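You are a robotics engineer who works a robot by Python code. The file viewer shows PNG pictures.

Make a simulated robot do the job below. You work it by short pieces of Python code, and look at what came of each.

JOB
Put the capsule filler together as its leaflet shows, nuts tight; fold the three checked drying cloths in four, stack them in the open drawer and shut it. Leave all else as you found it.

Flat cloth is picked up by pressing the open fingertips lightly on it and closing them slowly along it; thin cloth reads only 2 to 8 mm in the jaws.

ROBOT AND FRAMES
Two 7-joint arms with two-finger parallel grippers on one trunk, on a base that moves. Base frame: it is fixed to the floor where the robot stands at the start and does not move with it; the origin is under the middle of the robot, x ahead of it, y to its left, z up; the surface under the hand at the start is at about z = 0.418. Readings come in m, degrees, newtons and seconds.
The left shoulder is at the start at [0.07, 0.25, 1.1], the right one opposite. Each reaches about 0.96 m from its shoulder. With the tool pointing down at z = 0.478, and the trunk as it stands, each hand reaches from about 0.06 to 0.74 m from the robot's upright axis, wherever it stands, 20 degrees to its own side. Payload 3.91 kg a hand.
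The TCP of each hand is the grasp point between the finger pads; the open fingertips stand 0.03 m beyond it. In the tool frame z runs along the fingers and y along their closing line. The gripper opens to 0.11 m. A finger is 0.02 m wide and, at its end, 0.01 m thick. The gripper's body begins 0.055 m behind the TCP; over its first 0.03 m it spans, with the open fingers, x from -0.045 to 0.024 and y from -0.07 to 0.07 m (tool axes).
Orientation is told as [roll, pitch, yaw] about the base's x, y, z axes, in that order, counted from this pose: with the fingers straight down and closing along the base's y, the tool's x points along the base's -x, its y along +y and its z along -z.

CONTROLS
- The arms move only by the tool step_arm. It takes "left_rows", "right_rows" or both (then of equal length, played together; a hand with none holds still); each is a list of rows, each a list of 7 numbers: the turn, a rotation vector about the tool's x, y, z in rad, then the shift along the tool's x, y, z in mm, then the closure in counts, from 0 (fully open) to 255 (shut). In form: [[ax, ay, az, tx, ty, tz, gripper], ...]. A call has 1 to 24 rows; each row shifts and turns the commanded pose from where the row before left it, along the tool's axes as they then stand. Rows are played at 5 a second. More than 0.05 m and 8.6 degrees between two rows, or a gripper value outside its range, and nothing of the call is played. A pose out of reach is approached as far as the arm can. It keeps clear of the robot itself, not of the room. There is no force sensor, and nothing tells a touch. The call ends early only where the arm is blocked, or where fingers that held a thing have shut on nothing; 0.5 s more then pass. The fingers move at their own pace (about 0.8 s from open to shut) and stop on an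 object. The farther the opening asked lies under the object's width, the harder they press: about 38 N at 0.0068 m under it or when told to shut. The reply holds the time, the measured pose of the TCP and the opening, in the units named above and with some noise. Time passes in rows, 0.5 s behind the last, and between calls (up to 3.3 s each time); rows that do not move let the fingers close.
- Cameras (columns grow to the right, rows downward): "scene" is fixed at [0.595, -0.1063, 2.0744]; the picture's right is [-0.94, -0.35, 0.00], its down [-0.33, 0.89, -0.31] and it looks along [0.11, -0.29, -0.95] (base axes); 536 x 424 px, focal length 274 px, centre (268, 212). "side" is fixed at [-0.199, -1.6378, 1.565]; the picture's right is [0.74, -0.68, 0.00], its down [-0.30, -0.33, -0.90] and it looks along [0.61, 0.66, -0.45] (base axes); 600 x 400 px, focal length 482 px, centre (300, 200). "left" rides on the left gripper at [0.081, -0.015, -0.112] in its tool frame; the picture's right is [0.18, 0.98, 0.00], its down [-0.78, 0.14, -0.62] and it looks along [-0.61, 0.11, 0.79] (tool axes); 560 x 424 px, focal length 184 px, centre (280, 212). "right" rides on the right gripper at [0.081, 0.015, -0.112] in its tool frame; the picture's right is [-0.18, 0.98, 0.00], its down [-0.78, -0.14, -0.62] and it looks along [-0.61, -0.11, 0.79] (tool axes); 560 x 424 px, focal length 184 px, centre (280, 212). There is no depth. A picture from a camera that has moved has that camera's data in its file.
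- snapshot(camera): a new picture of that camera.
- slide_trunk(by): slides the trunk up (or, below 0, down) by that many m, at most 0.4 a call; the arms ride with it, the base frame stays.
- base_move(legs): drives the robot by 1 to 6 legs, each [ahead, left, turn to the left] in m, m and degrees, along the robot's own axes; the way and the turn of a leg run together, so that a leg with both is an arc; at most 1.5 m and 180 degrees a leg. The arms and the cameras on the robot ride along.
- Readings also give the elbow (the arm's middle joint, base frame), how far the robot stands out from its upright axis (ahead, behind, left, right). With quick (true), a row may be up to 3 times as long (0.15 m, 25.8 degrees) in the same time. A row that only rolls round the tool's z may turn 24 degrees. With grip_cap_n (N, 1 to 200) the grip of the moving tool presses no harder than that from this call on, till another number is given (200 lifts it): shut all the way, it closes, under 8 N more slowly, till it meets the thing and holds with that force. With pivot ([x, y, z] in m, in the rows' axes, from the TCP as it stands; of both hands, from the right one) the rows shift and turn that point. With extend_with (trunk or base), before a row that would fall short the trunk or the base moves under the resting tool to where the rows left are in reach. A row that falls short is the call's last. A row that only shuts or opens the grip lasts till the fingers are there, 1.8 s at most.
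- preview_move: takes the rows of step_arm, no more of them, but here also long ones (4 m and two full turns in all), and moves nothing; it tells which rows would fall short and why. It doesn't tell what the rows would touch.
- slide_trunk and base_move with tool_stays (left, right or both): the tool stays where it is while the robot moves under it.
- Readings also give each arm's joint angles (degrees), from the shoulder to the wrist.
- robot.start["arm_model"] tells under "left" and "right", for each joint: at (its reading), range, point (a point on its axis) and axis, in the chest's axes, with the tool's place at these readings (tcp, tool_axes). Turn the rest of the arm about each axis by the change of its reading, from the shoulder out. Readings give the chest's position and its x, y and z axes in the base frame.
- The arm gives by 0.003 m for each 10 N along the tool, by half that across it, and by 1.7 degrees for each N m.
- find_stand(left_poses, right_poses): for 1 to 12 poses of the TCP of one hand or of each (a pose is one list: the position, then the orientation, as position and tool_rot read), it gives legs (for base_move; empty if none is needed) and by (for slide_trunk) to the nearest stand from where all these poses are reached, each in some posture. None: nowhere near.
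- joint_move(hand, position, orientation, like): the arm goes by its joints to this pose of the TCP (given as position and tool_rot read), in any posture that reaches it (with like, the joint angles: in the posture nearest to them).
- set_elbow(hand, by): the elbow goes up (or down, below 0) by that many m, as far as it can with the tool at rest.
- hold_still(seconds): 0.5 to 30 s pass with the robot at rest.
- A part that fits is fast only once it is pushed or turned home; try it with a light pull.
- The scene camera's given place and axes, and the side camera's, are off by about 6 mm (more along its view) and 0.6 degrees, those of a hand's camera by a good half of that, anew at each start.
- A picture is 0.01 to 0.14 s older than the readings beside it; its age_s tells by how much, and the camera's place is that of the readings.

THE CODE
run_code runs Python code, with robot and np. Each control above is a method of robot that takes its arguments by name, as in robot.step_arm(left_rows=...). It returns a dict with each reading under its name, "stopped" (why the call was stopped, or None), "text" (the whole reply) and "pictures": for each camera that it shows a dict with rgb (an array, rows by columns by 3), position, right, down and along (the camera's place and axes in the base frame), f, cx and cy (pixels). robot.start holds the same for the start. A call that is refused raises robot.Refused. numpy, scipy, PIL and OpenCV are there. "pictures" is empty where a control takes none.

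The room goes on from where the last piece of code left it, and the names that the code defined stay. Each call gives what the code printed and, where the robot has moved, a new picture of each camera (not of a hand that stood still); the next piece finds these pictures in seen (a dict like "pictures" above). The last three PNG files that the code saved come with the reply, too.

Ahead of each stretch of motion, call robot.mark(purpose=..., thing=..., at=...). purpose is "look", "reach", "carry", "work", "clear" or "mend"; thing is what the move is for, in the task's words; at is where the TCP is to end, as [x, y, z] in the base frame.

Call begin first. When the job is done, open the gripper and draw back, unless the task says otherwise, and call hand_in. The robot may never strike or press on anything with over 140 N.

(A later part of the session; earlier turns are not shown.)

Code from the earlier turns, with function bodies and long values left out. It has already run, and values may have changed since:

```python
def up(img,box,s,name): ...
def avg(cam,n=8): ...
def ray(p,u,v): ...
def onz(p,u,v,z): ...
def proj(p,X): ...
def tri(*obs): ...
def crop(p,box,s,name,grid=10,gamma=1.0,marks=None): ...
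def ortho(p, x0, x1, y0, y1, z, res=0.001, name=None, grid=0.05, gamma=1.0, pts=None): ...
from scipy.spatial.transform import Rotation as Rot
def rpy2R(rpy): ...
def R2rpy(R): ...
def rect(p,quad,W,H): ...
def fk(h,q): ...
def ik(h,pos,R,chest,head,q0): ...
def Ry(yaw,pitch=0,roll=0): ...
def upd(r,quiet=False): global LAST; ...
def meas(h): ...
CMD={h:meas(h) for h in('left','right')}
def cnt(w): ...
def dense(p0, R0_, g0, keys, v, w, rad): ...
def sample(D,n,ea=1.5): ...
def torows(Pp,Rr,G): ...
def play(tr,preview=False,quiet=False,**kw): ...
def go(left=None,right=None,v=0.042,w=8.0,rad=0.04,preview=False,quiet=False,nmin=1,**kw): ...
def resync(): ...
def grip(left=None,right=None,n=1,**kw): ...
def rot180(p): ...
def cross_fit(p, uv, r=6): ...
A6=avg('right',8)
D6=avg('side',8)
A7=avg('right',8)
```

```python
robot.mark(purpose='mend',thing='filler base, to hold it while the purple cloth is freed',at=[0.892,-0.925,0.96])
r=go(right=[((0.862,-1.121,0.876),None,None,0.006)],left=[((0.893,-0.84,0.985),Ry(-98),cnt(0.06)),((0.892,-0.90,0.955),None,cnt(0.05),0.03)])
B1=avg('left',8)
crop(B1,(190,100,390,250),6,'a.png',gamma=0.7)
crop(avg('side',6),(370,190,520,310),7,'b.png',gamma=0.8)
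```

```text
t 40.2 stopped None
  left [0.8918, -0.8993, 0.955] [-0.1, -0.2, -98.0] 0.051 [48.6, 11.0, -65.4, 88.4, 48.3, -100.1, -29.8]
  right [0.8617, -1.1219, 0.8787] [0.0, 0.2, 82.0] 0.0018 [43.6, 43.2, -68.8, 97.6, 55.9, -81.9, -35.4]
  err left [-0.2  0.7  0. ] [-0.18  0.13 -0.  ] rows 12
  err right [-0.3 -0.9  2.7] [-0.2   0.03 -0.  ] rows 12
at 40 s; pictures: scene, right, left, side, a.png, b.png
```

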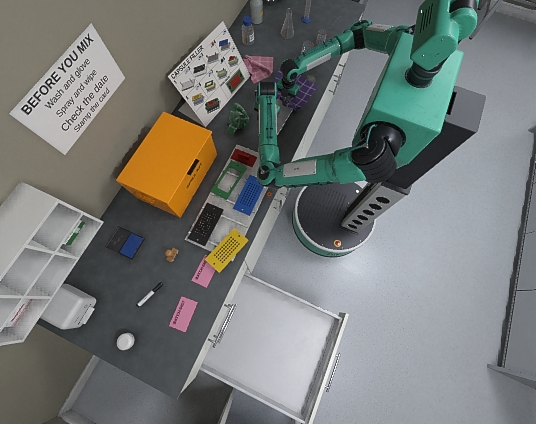

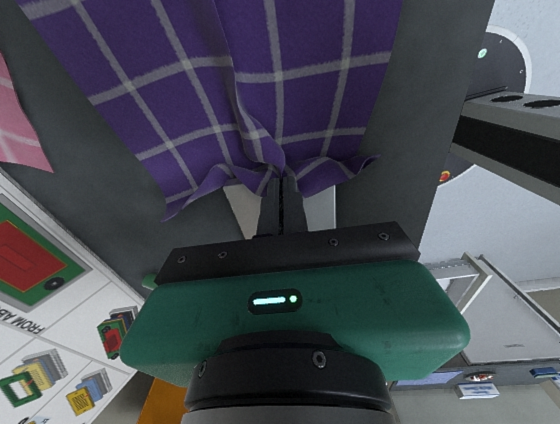

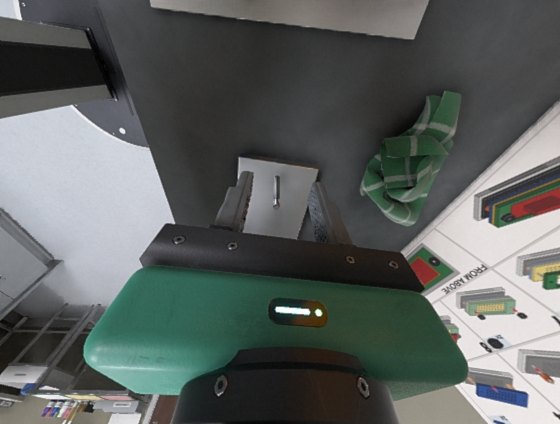

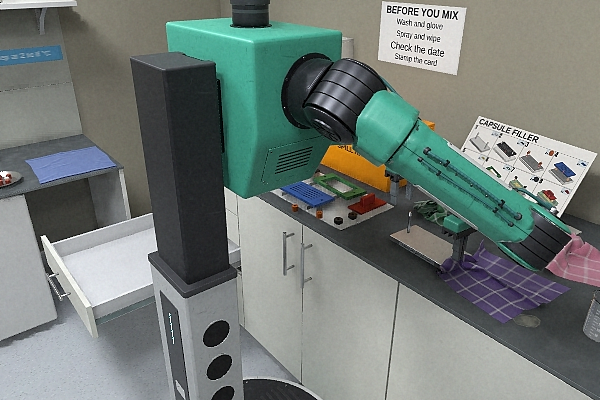

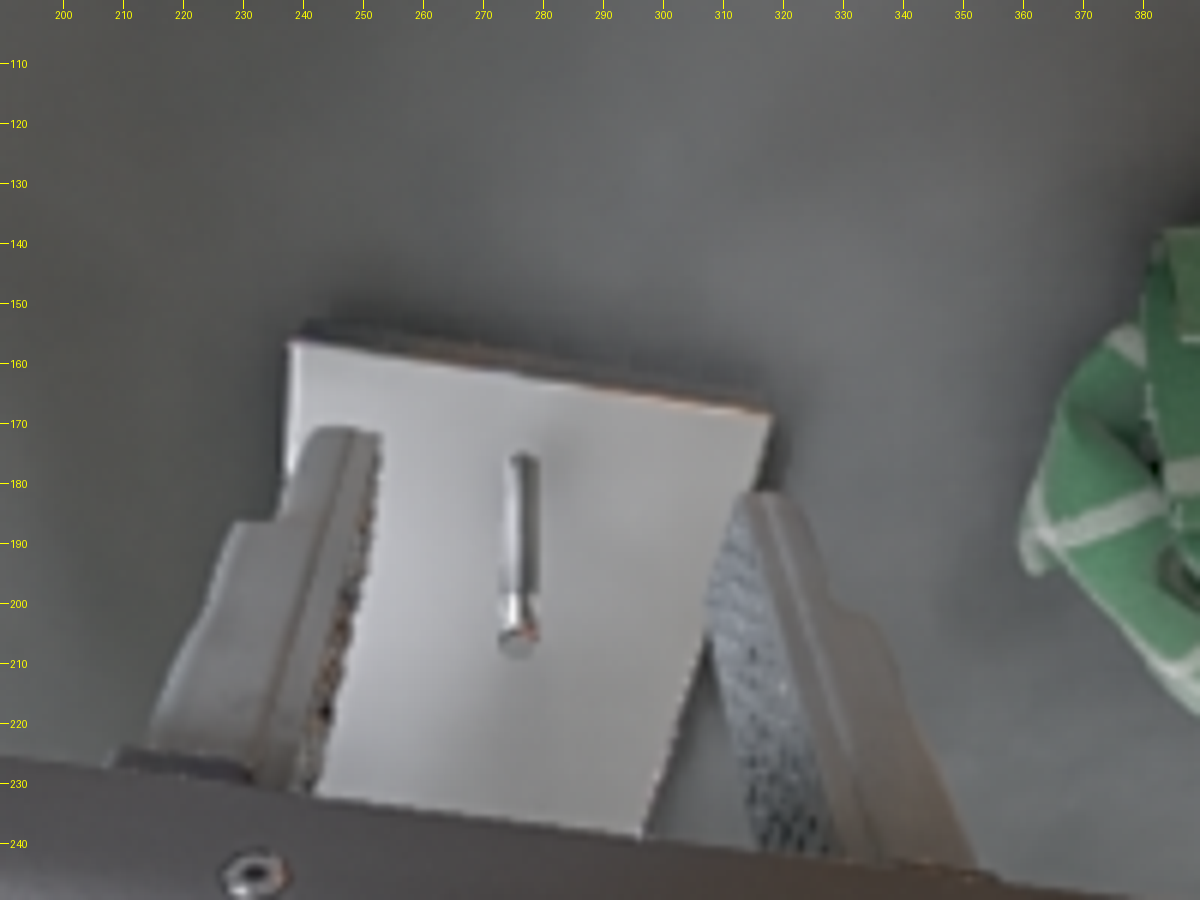

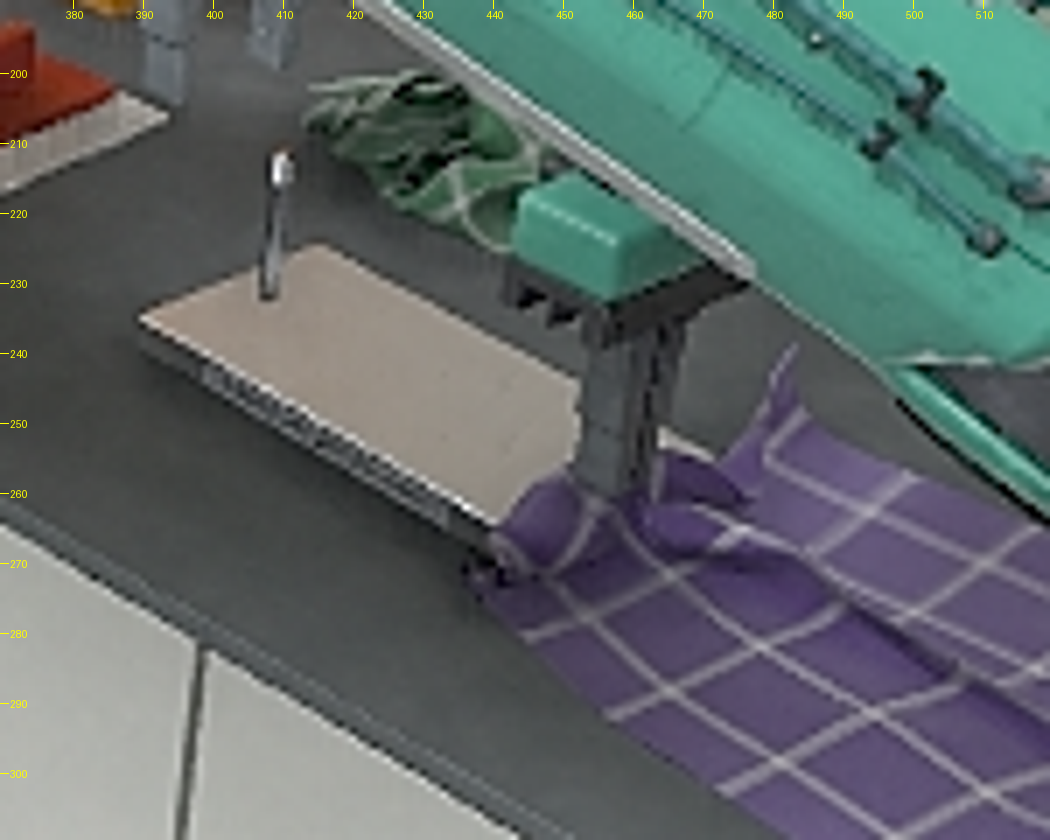

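```python
D7=avg('side',6)
print(tri((B1,275.6,206.3),(D7,409.6,211.5)),tri((B1,276.7,177),(D7,407.7,231.8)))
for z in(0.83,0.834): print(onz(B1,276.7,177,z),onz(B1,237.5,156.3,z),onz(B1,318.3,168.5,z))
for z in(0.9,0.904): print(onz(B1,275.6,206.3,z))
c=B1
robot.mark(purpose='reach',thing='left post of the filler base',at=[0.889,-0.934,0.877])
r=go(left=[((0.8895,-0.934,0.93),None,cnt(0.04)),((0.8895,-0.934,0.879),None,cnt(0.036))],right=[((0.862,-1.121,0.880),None,None)],v=0.025,rad=0.012)
B2=avg('left',8)
crop(B2,(190,100,390,250),6,'a.png',gamma=0.7)
crop(avg('side',6),(370,190,520,310),7,'b.png',gamma=0.8)
```

```text
(array([ 0.8876, -0.9359,  0.9039]), [0.0016, 0.0016]) (array([ 0.888 , -0.9366,  0.8348]), [0.001, 0.001])
[ 0.8887 -0.9399  0.83  ] [ 0.8358 -0.9115  0.83  ] [ 0.9459 -0.9246  0.83  ]
[ 0.8887 -0.9378  0.834 ] [ 0.8367 -0.9099  0.834 ] [ 0.9449 -0.9227  0.834 ]
[ 0.8886 -0.9403  0.9   ]
[ 0.8886 -0.9373  0.904 ]
t 41.9 stopped None
  left [0.8898, -0.9331, 0.8782] [0.0, 0.1, -98.0] 0.0369 [45.5, 5.8, -69.2, 77.4, 43.6, -91.6, -31.8]
  right [0.8612, -1.122, 0.8807] [0.1, 0.3, 82.0] 0.0018 [43.8, 43.3, -68.8, 98.0, 55.9, -82.3, -35.1]
  err left [ 0.3  0.9 -0.8] [ 0.1  -0.01  0.  ] rows 6
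  err right [-0.8 -1.   0.7] [-0.28  0.14 -0.  ] rows 6
at 42 s; pictures: scene, left, side, a.png, b.png
```

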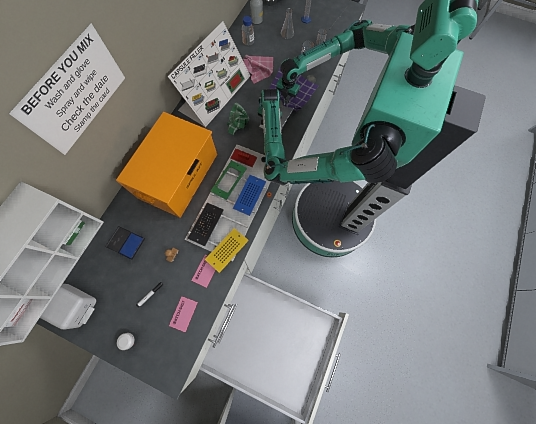

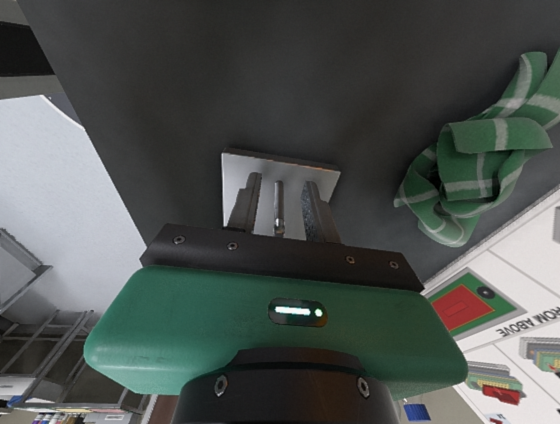

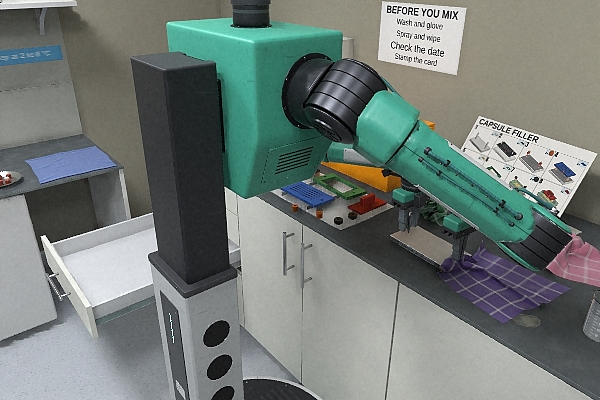

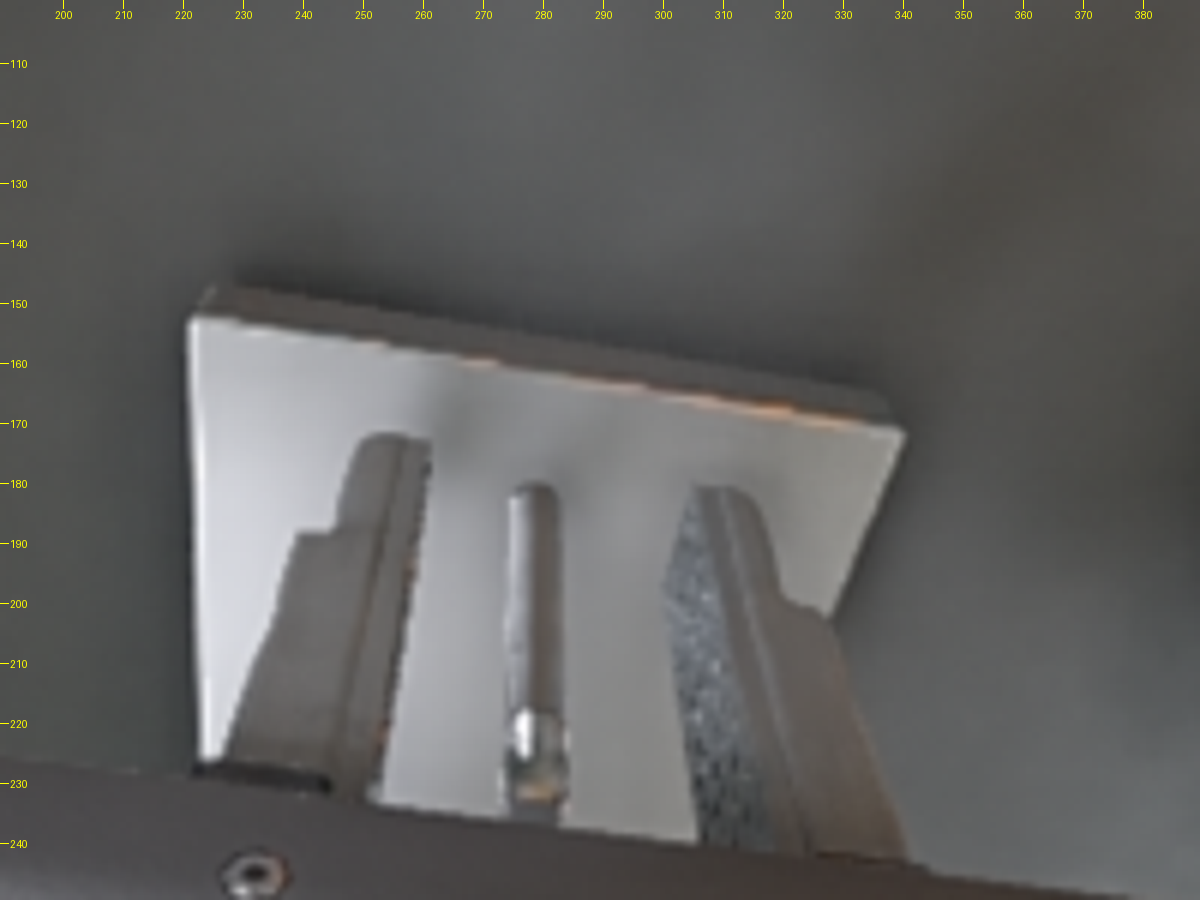

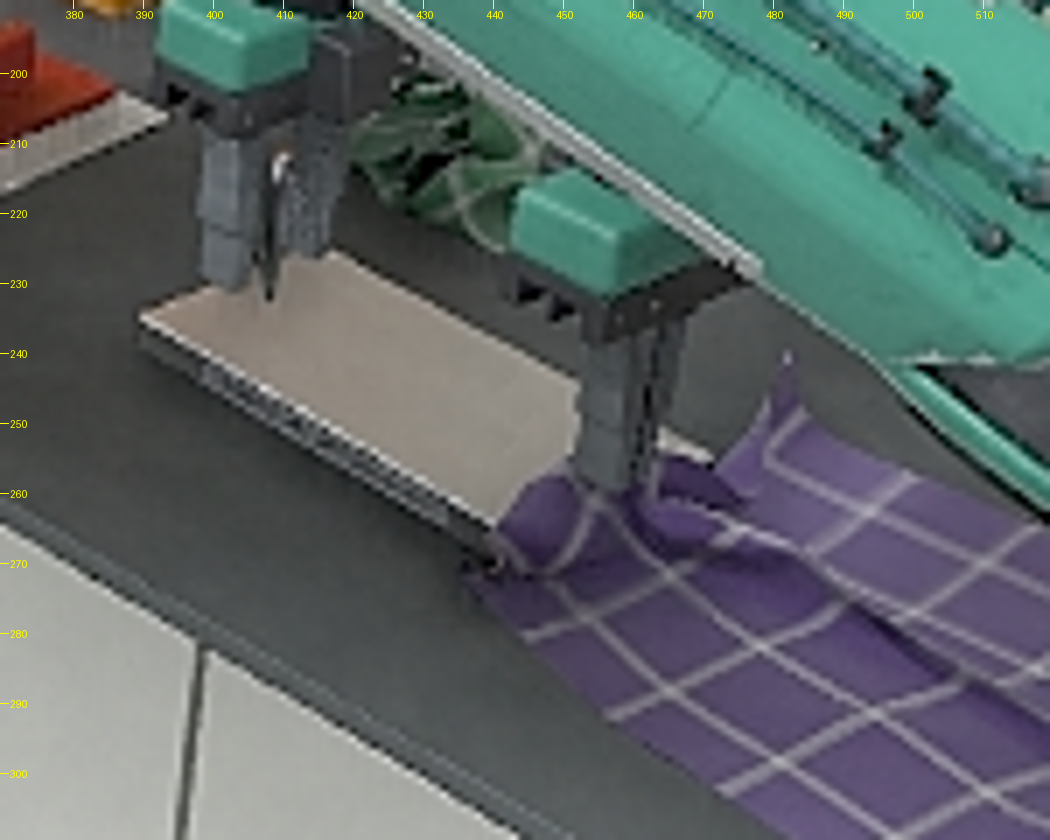

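```python
robot.mark(purpose='mend',thing='filler base, drawn out of the purple cloth',at=[0.892,-0.915,0.879])
r=grip(left=255,n=1)
r=go(left=[((0.892,-0.916,0.879),None,None)],v=0.005)
crop(avg('right',6),(150,100,400,250),5,'a.png',gamma=0.7)
crop(avg('side',6),(370,190,520,310),7,'b.png',gamma=0.8)
```

```text
t 42.6 stopped None
  left [0.8899, -0.9332, 0.8793] [-0.2, 0.2, -98.0] 0.0078 [45.6, 5.7, -69.2, 77.2, 43.8, -91.8, -31.9]
  right [0.8612, -1.1218, 0.8808] [0.1, 0.3, 82.1] 0.0018 [43.8, 43.3, -68.8, 98.0, 55.9, -82.3, -35.2]
t 44.1 stopped None
  left [0.8904, -0.9215, 0.8793] [-0.2, -0.9, -98.2] 0.0078 [45.1, 7.7, -68.5, 79.1, 44.4, -91.2, -32.5]
  right [0.8617, -1.1152, 0.8816] [0.0, -1.1, 82.4] 0.0018 [43.6, 43.1, -68.5, 98.2, 56.5, -81.6, -35.4]
  err left [-1.6 -5.5  0.3] [-0.86  0.32 -0.2 ] rows 6
at 44 s; pictures: scene, right, left, side, a.png, b.png
```

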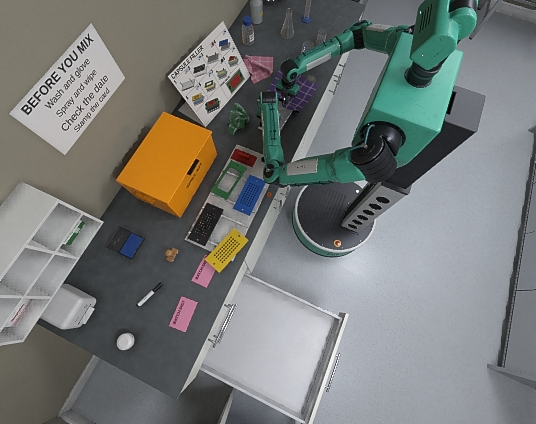

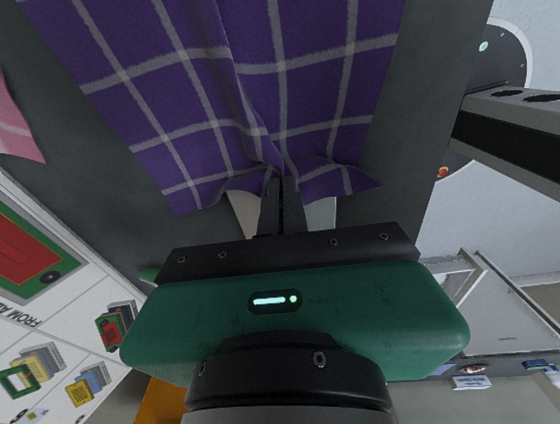

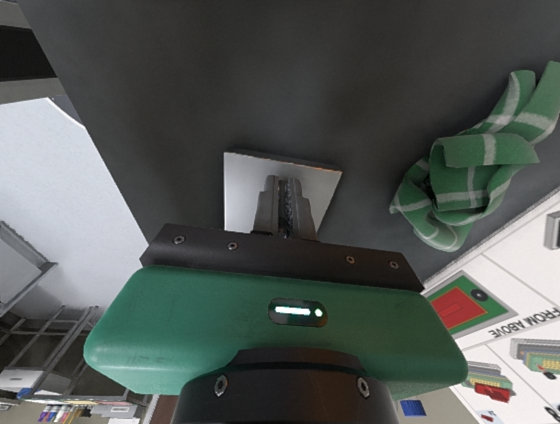

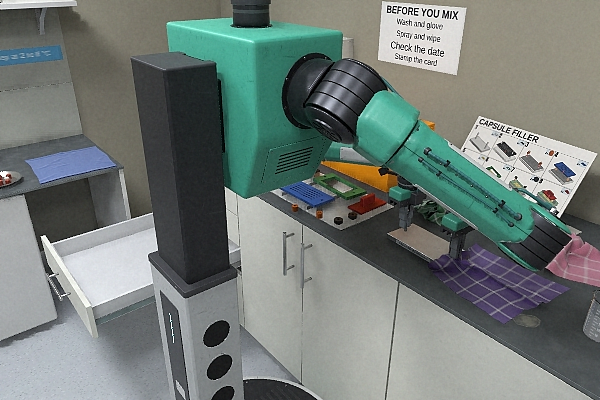

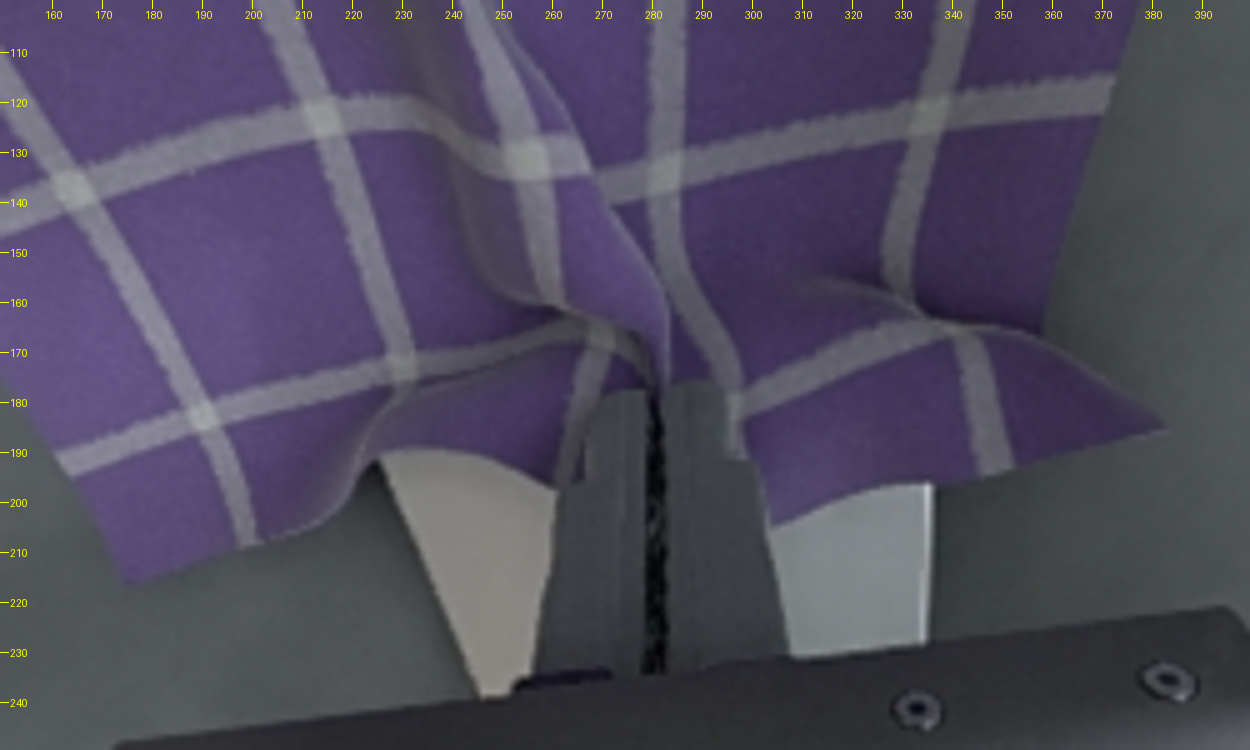

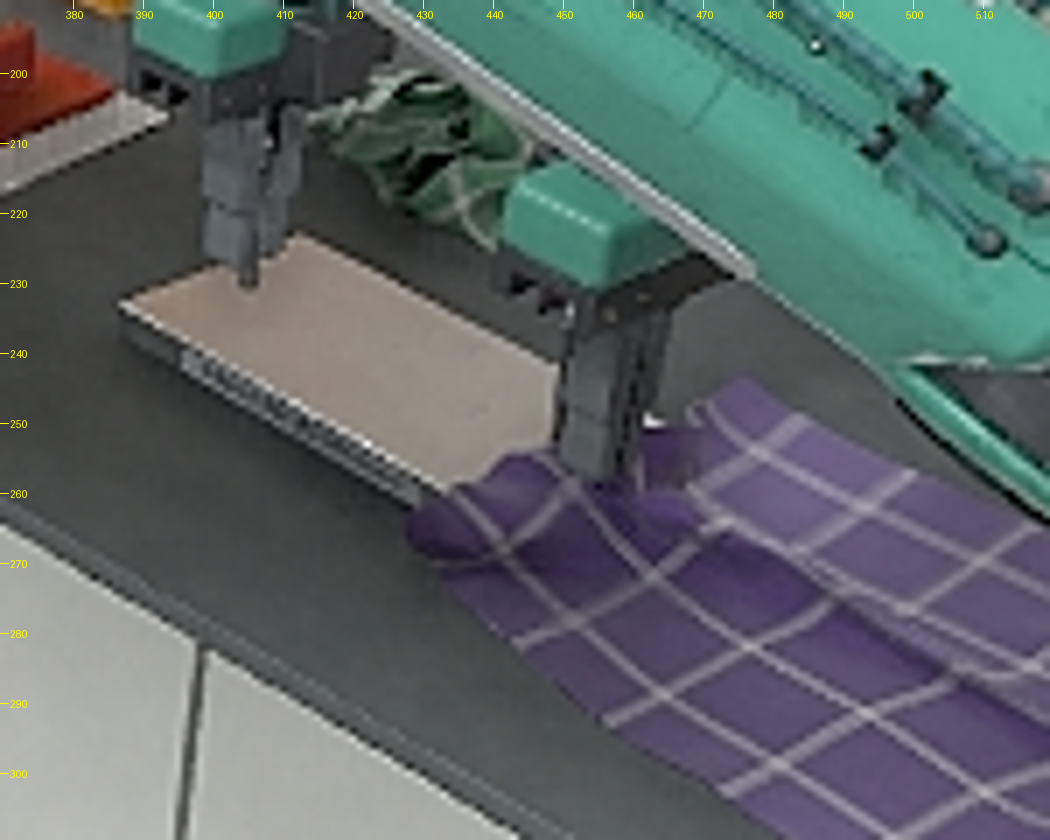

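```python
ax=np.array([0.139,0.99,0])
for i in range(3):
    r=go(left=[(CMD['left'][0]+0.005*ax,None,None)],v=0.003,quiet=True)
    dl=(meas('left')[0]-CMD['left'][0])@ax*1000; dr=(meas('right')[0]-CMD['right'][0])@ax*1000+1
    print(i,round(dl,1),round(dr,1),r['left_tool_rot'],r['right_tool_rot'],r['left_gripper_width'],r['right_gripper_width'],r['stopped'])
    if dr<3 or dr>11 or r['stopped']: break
crop(avg('right',6),(150,100,400,250),5,'a.png',gamma=0.7)
crop(avg('side',6),(370,190,520,310),7,'b.png',gamma=0.8)
```

```text
0 -7.8 8.3 [-0.2, -1.1, -98.3] [0.0, -1.5, 82.4] 0.0078 0.0018 None
1 -9.5 9.6 [-0.2, -1.2, -98.4] [-0.1, -1.8, 82.5] 0.0078 0.0018 None
2 -10.4 10.0 [-0.2, -1.1, -98.4] [-0.1, -1.8, 82.5] 0.0075 0.0018 None
at 48 s; pictures: scene, right, left, side, a.png, b.png
```

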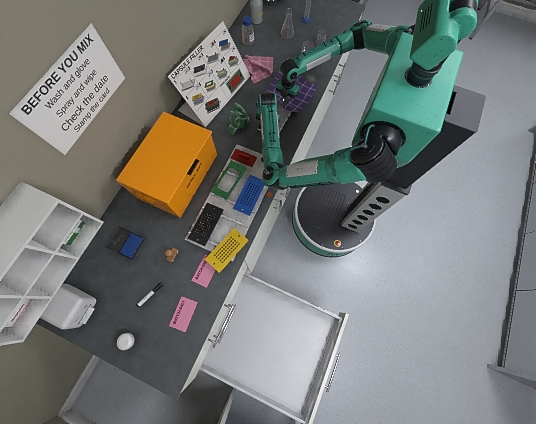

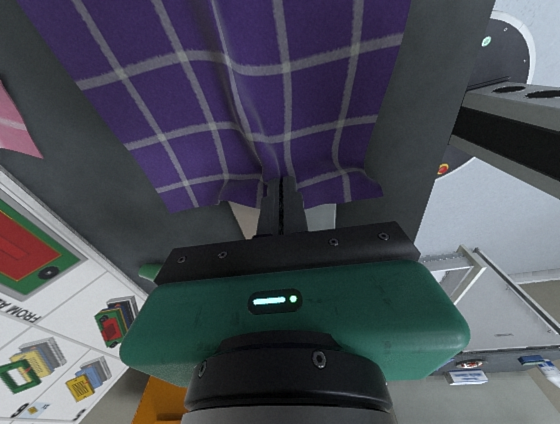

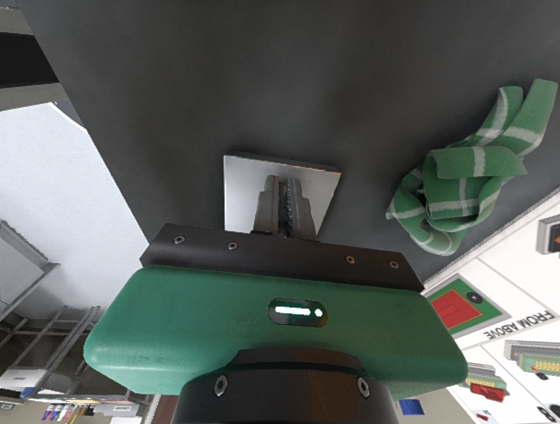

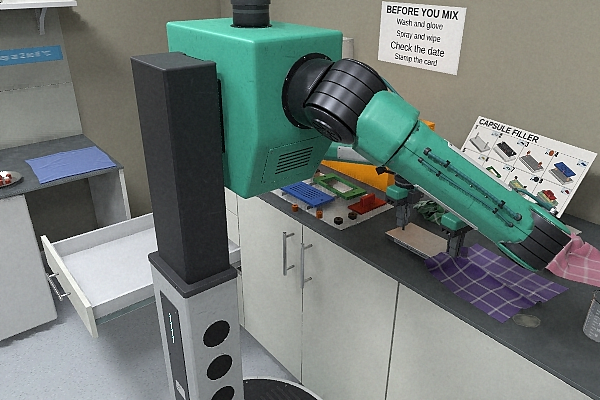

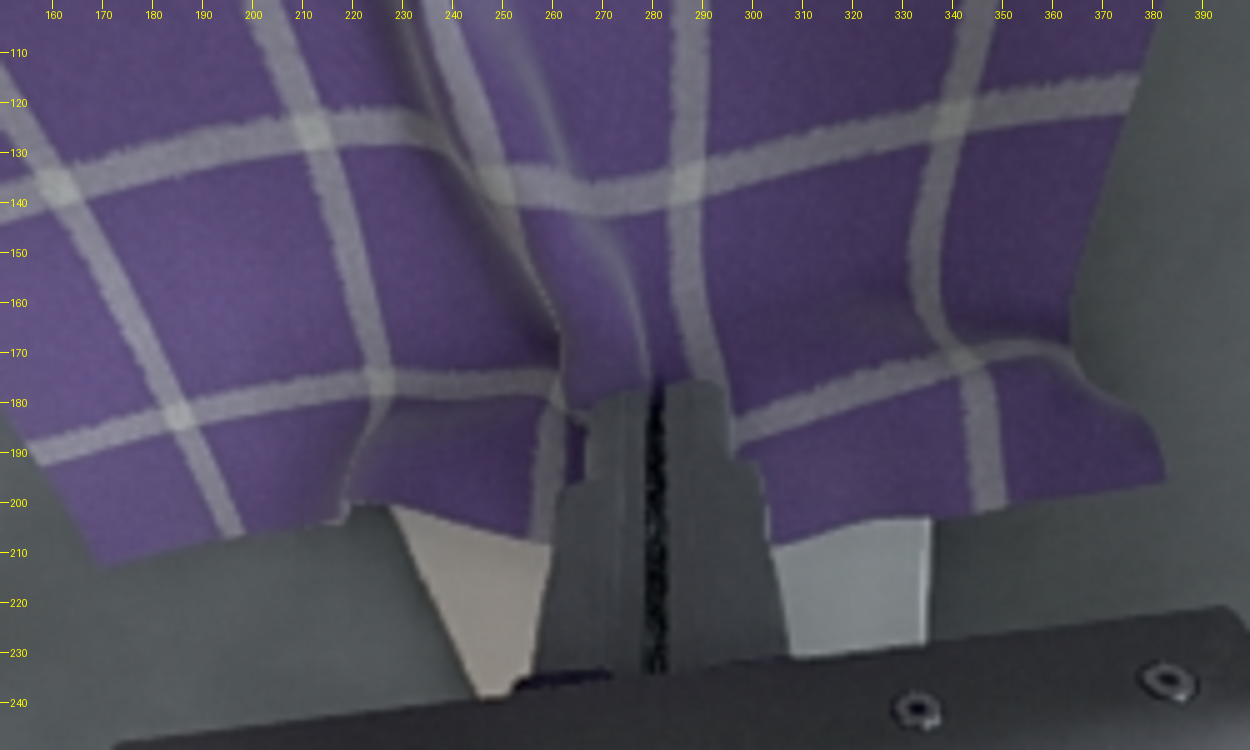

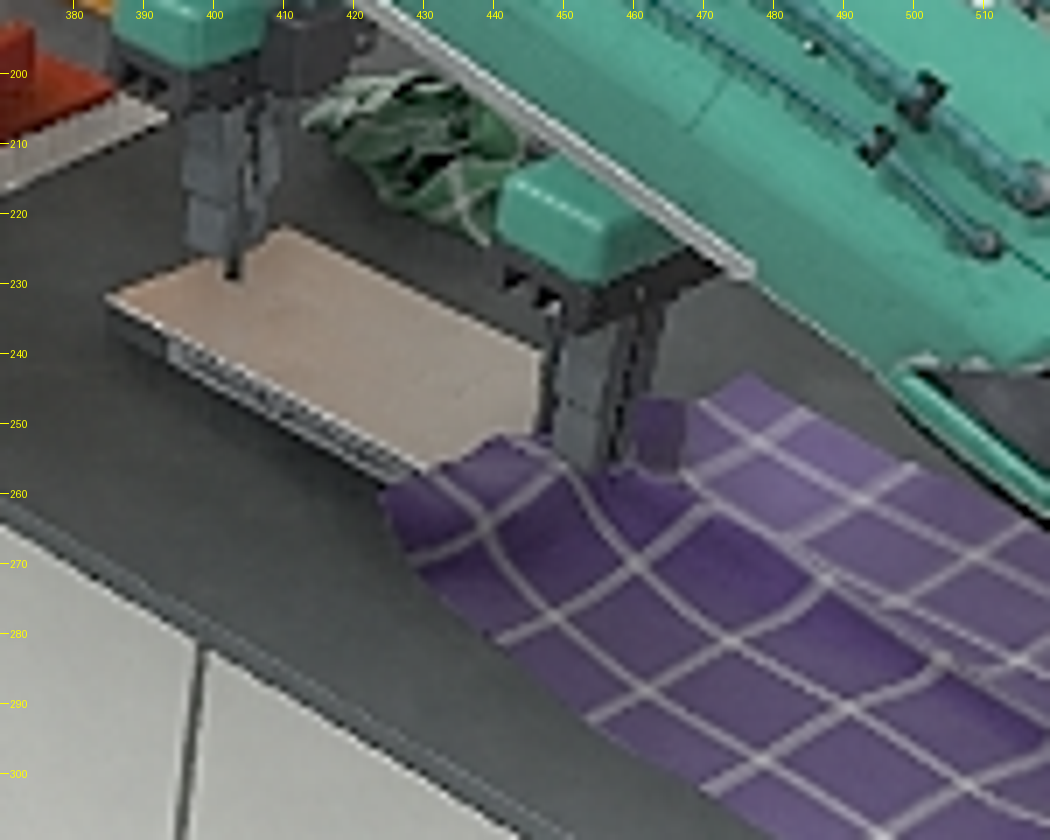

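```python
robot.mark(purpose='mend',thing='purple drying cloth caught on the post',at=[0.858,-1.135,0.89])
r=go(left=[(CMD['left'][0]-0.0095*ax,None,None)],right=[(CMD['right'][0]+0.0095*ax,None,None)],v=0.005)
r=grip(right=cnt(0.045),n=2)
r=go(right=[((0.860,-1.13,0.892),None,None)],v=0.02)
A8=avg('right',12)
crop(A8,(220,140,340,240),9,'a.png',gamma=0.6)
crop(avg('side',6),(370,190,520,310),7,'b.png',gamma=0.8)
```

```text
t 48.7 stopped None
  left [0.8909, -0.9124, 0.8794] [-0.2, 0.2, -98.3] 0.0078 [45.2, 8.4, -68.7, 79.6, 44.2, -92.0, -32.7]
  right [0.8628, -1.1095, 0.881] [-0.1, -0.4, 82.1] 0.0018 [43.8, 42.1, -68.8, 97.8, 55.7, -82.3, -34.5]
  err left [-1.9 -1.8  0.4] [ 0.23  0.17 -0.3 ] rows 4
  err right [-0.5  2.1  1. ] [ 0.38 -0.15  0.1 ] rows 4
t 50.3 stopped None
  left [0.8915, -0.9118, 0.8791] [-0.2, 0.4, -98.2] 0.0078 [45.2, 8.4, -68.7, 79.4, 44.2, -92.1, -32.7]
  right [0.8629, -1.1111, 0.8807] [0.2, 0.0, 82.1] 0.0447 [43.9, 42.0, -68.9, 97.5, 55.8, -82.7, -34.6]
t 51.2 stopped None
  left [0.8915, -0.9118, 0.8791] [-0.2, 0.4, -98.2] 0.0078 [45.2, 8.4, -68.7, 79.4, 44.2, -92.1, -32.7]
  right [0.8593, -1.1294, 0.8926] [0.1, 0.0, 82.1] 0.0447 [44.1, 44.7, -68.0, 99.3, 57.1, -83.0, -35.6]
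  err right [-0.7  0.6  0.6] [0.01 0.1  0.1 ] rows 3
at 51 s; pictures: scene, right, side, a.png, b.png
```

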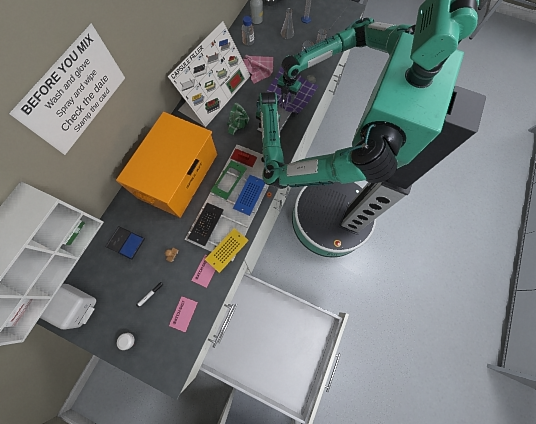

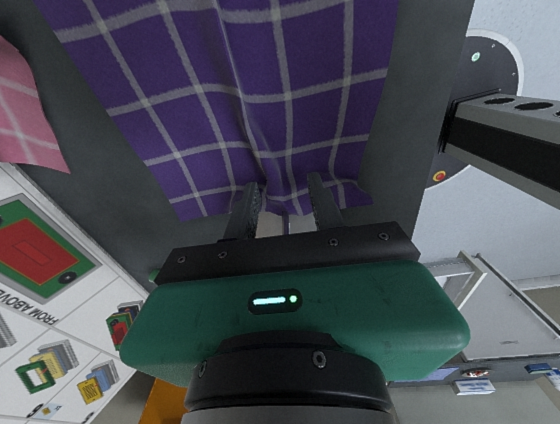

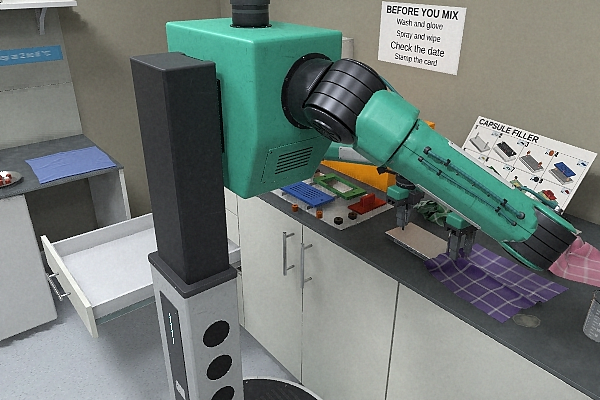

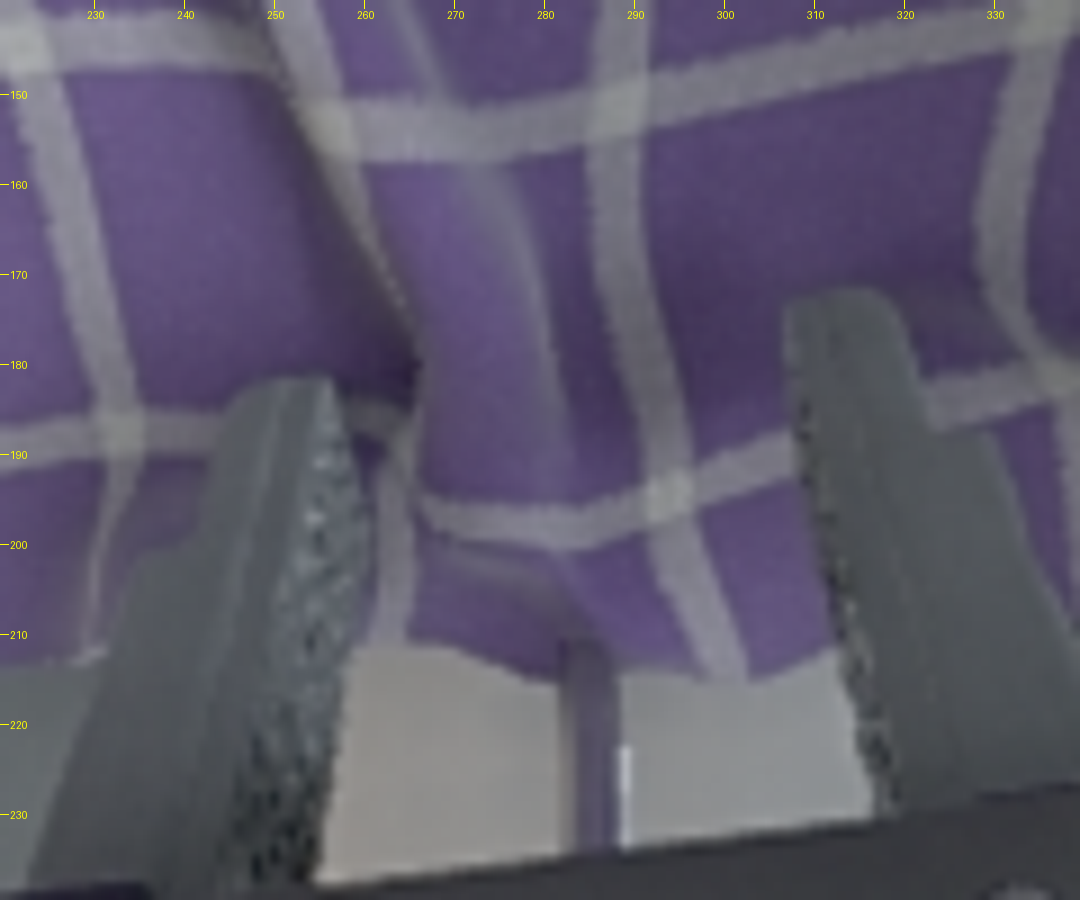

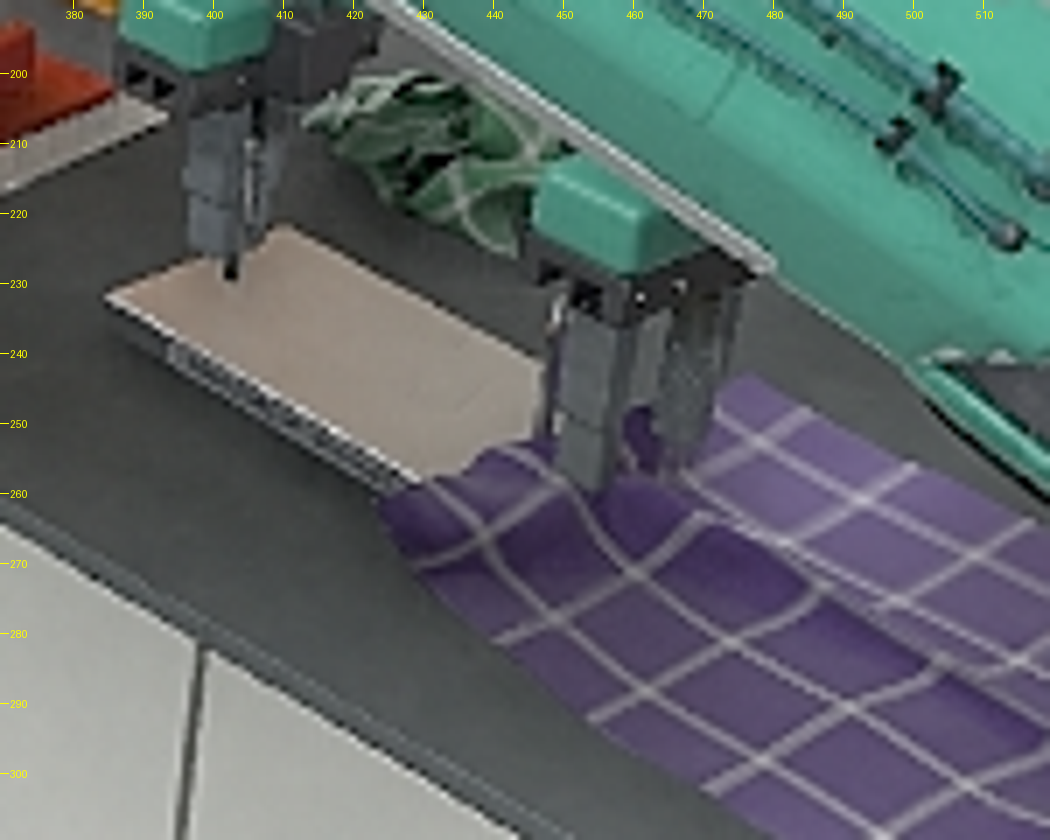

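```python
p2=onz(A8,285.3,213.6,0.833); print(p2)
g=p2-0.050*ax; g[2]=0.8535
robot.mark(purpose='mend',thing='purple drying cloth caught on the post',at=list(map(float,g)))
r=go(right=[((g[0],g[1],0.875),None,cnt(0.05)),(g,None,None,0.01)],v=0.02,rad=0.008)
r=grip(right=255,n=4)
q=p2-0.020*ax
r=go(right=[((g[0],g[1]+0.003,0.878),None,None),((q[0],q[1]-0.003,0.895),None,None),((q[0],q[1],0.922),None,None)],v=0.012,rad=0.012)
crop(avg('right',6),(150,100,400,250),5,'a.png',gamma=0.7)
crop(avg('side',6),(370,190,520,310),7,'b.png',gamma=0.8)
```

```text
[ 0.8694 -1.0779  0.833 ]
t 52.5 stopped None
  left [0.8916, -0.9118, 0.8791] [-0.2, 0.3, -98.2] 0.0078 [45.3, 8.4, -68.6, 79.5, 44.3, -92.1, -32.7]
  right [0.8619, -1.1273, 0.8548] [0.2, 0.0, 82.1] 0.0498 [42.9, 42.8, -70.1, 94.8, 55.5, -79.0, -36.7]
  err right [-0.5  0.1  1.3] [0.03 0.2  0.1 ] rows 5
t 59.3 stopped None
  left [0.8917, -0.9117, 0.8791] [-0.2, 0.3, -98.2] 0.0078 [45.3, 8.4, -68.6, 79.5, 44.3, -92.1, -32.7]
  right [0.8621, -1.127, 0.8548] [0.1, 0.0, 82.1] 0.0027 [42.9, 42.8, -70.1, 94.8, 55.4, -79.0, -36.7]
t 61.5 stopped None
  left [0.8946, -0.9082, 0.8799] [-0.4, -0.7, -97.9] 0.0078 [45.0, 9.0, -68.0, 79.9, 44.8, -91.7, -33.0]
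  right [0.8653, -1.0979, 0.9205] [0.2, 0.4, 82.1] 0.0027 [46.9, 42.0, -68.2, 101.4, 57.8, -87.4, -31.9]
  err right [-1.3 -0.2 -1.5] [-0.37  0.25  0.1 ] rows 9
at 62 s; pictures: scene, right, left, side, a.png, b.png
```

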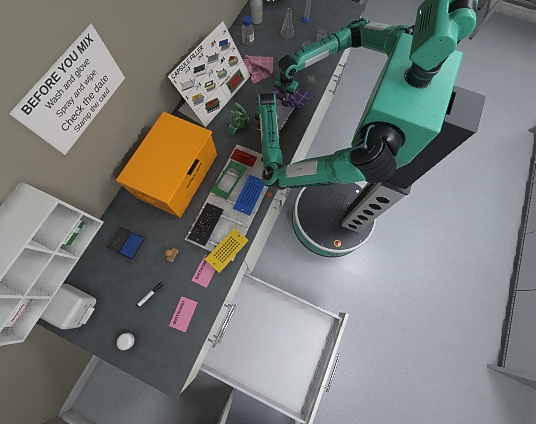

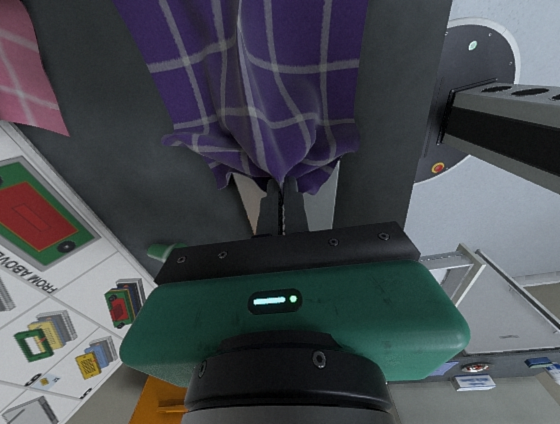

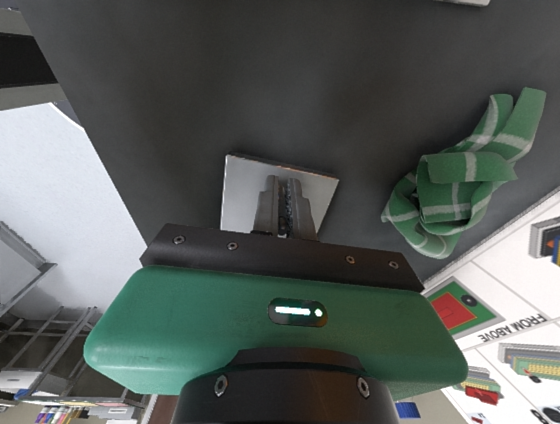

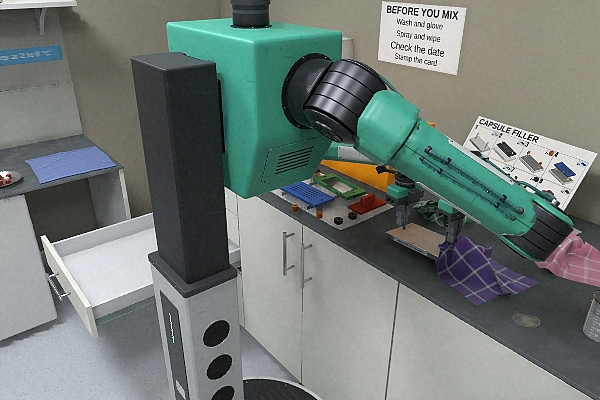

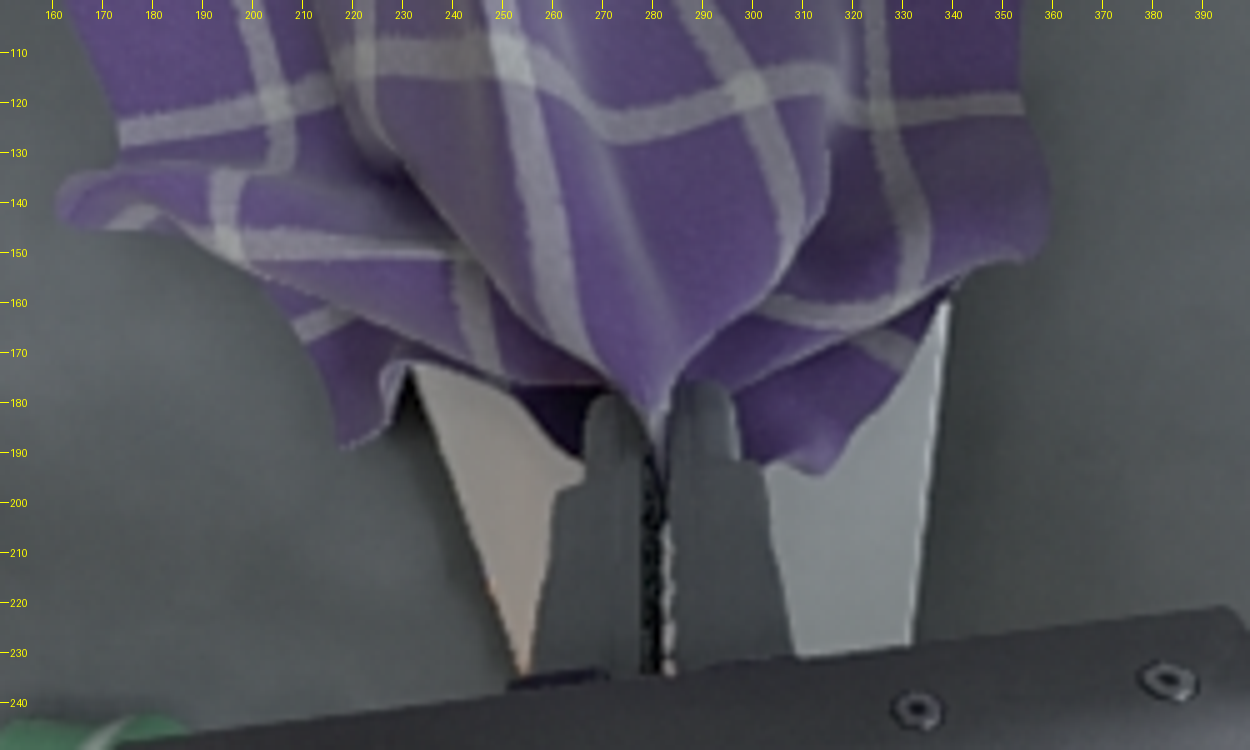

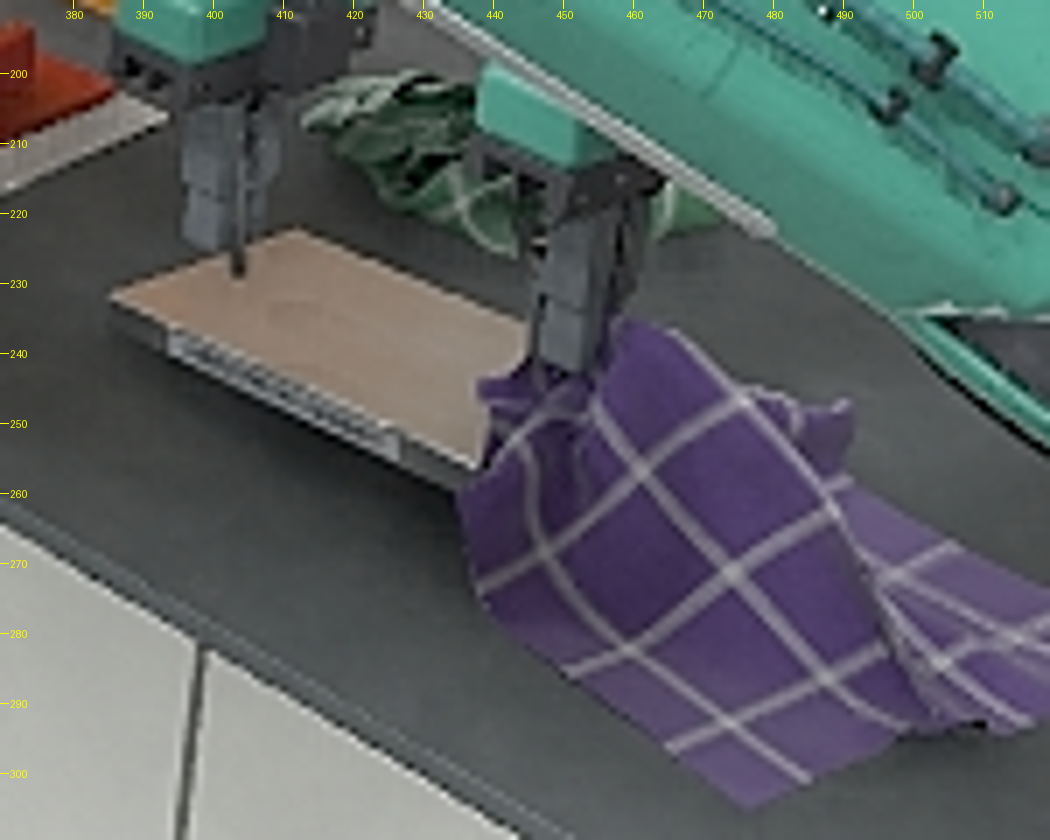

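```python
def tilt(R,a): return R@Rot.from_euler('y',a,degrees=True).as_matrix()
robot.mark(purpose='mend',thing='filler base, to hold it down while the purple cloth is freed',at=[0.878,-1.008,0.882])
r=go(right=[((q[0],q[1]-0.002,0.900),None,None)],v=0.01)
r=grip(left=cnt(0.05),n=1)
RL=tilt(Ry(-98),-18); tip=p2+0.062*ax+np.array([0,0,0.018]); tl=tip-0.035*RL[:,2]; print(tl)
k=[((0.887,-0.95,0.892),None,None),(tl,RL,None)]
go(left=k,v=0.025,preview=True)
r=go(left=k,v=0.025)
B3=avg('left',8)
crop(B3,(190,100,390,250),6,'a.png',gamma=0.7)
crop(avg('side',6),(370,190,520,310),7,'b.png',gamma=0.8)
```

```text
t 62.8 stopped None
  left [0.8938, -0.911, 0.8796] [-0.3, 0.7, -98.0] 0.0078 [45.4, 8.4, -68.6, 79.4, 44.2, -92.4, -32.5]
  right [0.8669, -1.1008, 0.902] [0.0, 0.3, 82.0] 0.0027 [45.8, 41.5, -68.7, 99.4, 56.6, -85.4, -32.8]
  err right [ 0.3 -1.1  2. ] [-0.3   0.04  0.  ] rows 4
t 63.8 stopped None
  left [0.8932, -0.9104, 0.8788] [0.0, 0.1, -98.0] 0.0504 [45.1, 8.7, -68.5, 79.7, 44.2, -91.8, -32.6]
  right [0.8662, -1.1004, 0.901] [0.1, 0.3, 82.0] 0.0027 [45.7, 41.5, -68.8, 99.3, 56.6, -85.3, -32.8]
[ 0.8795 -1.0058  0.8843]
6 rows: every row is in reach
t 65.4 stopped None
  left [0.88, -1.0058, 0.8843] [-0.1, -17.9, -97.9] 0.0504 [41.7, 2.1, -63.4, 75.3, 47.8, -79.5, -35.6]
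  right [0.8661, -1.1003, 0.9009] [0.1, 0.2, 82.0] 0.0027 [45.7, 41.4, -68.8, 99.3, 56.6, -85.3, -32.8]
  err left [ 0.5 -0.   0. ] [0.11 0.08 0.07] rows 6
at 65 s; pictures: scene, right, left, side, a.png, b.png
```

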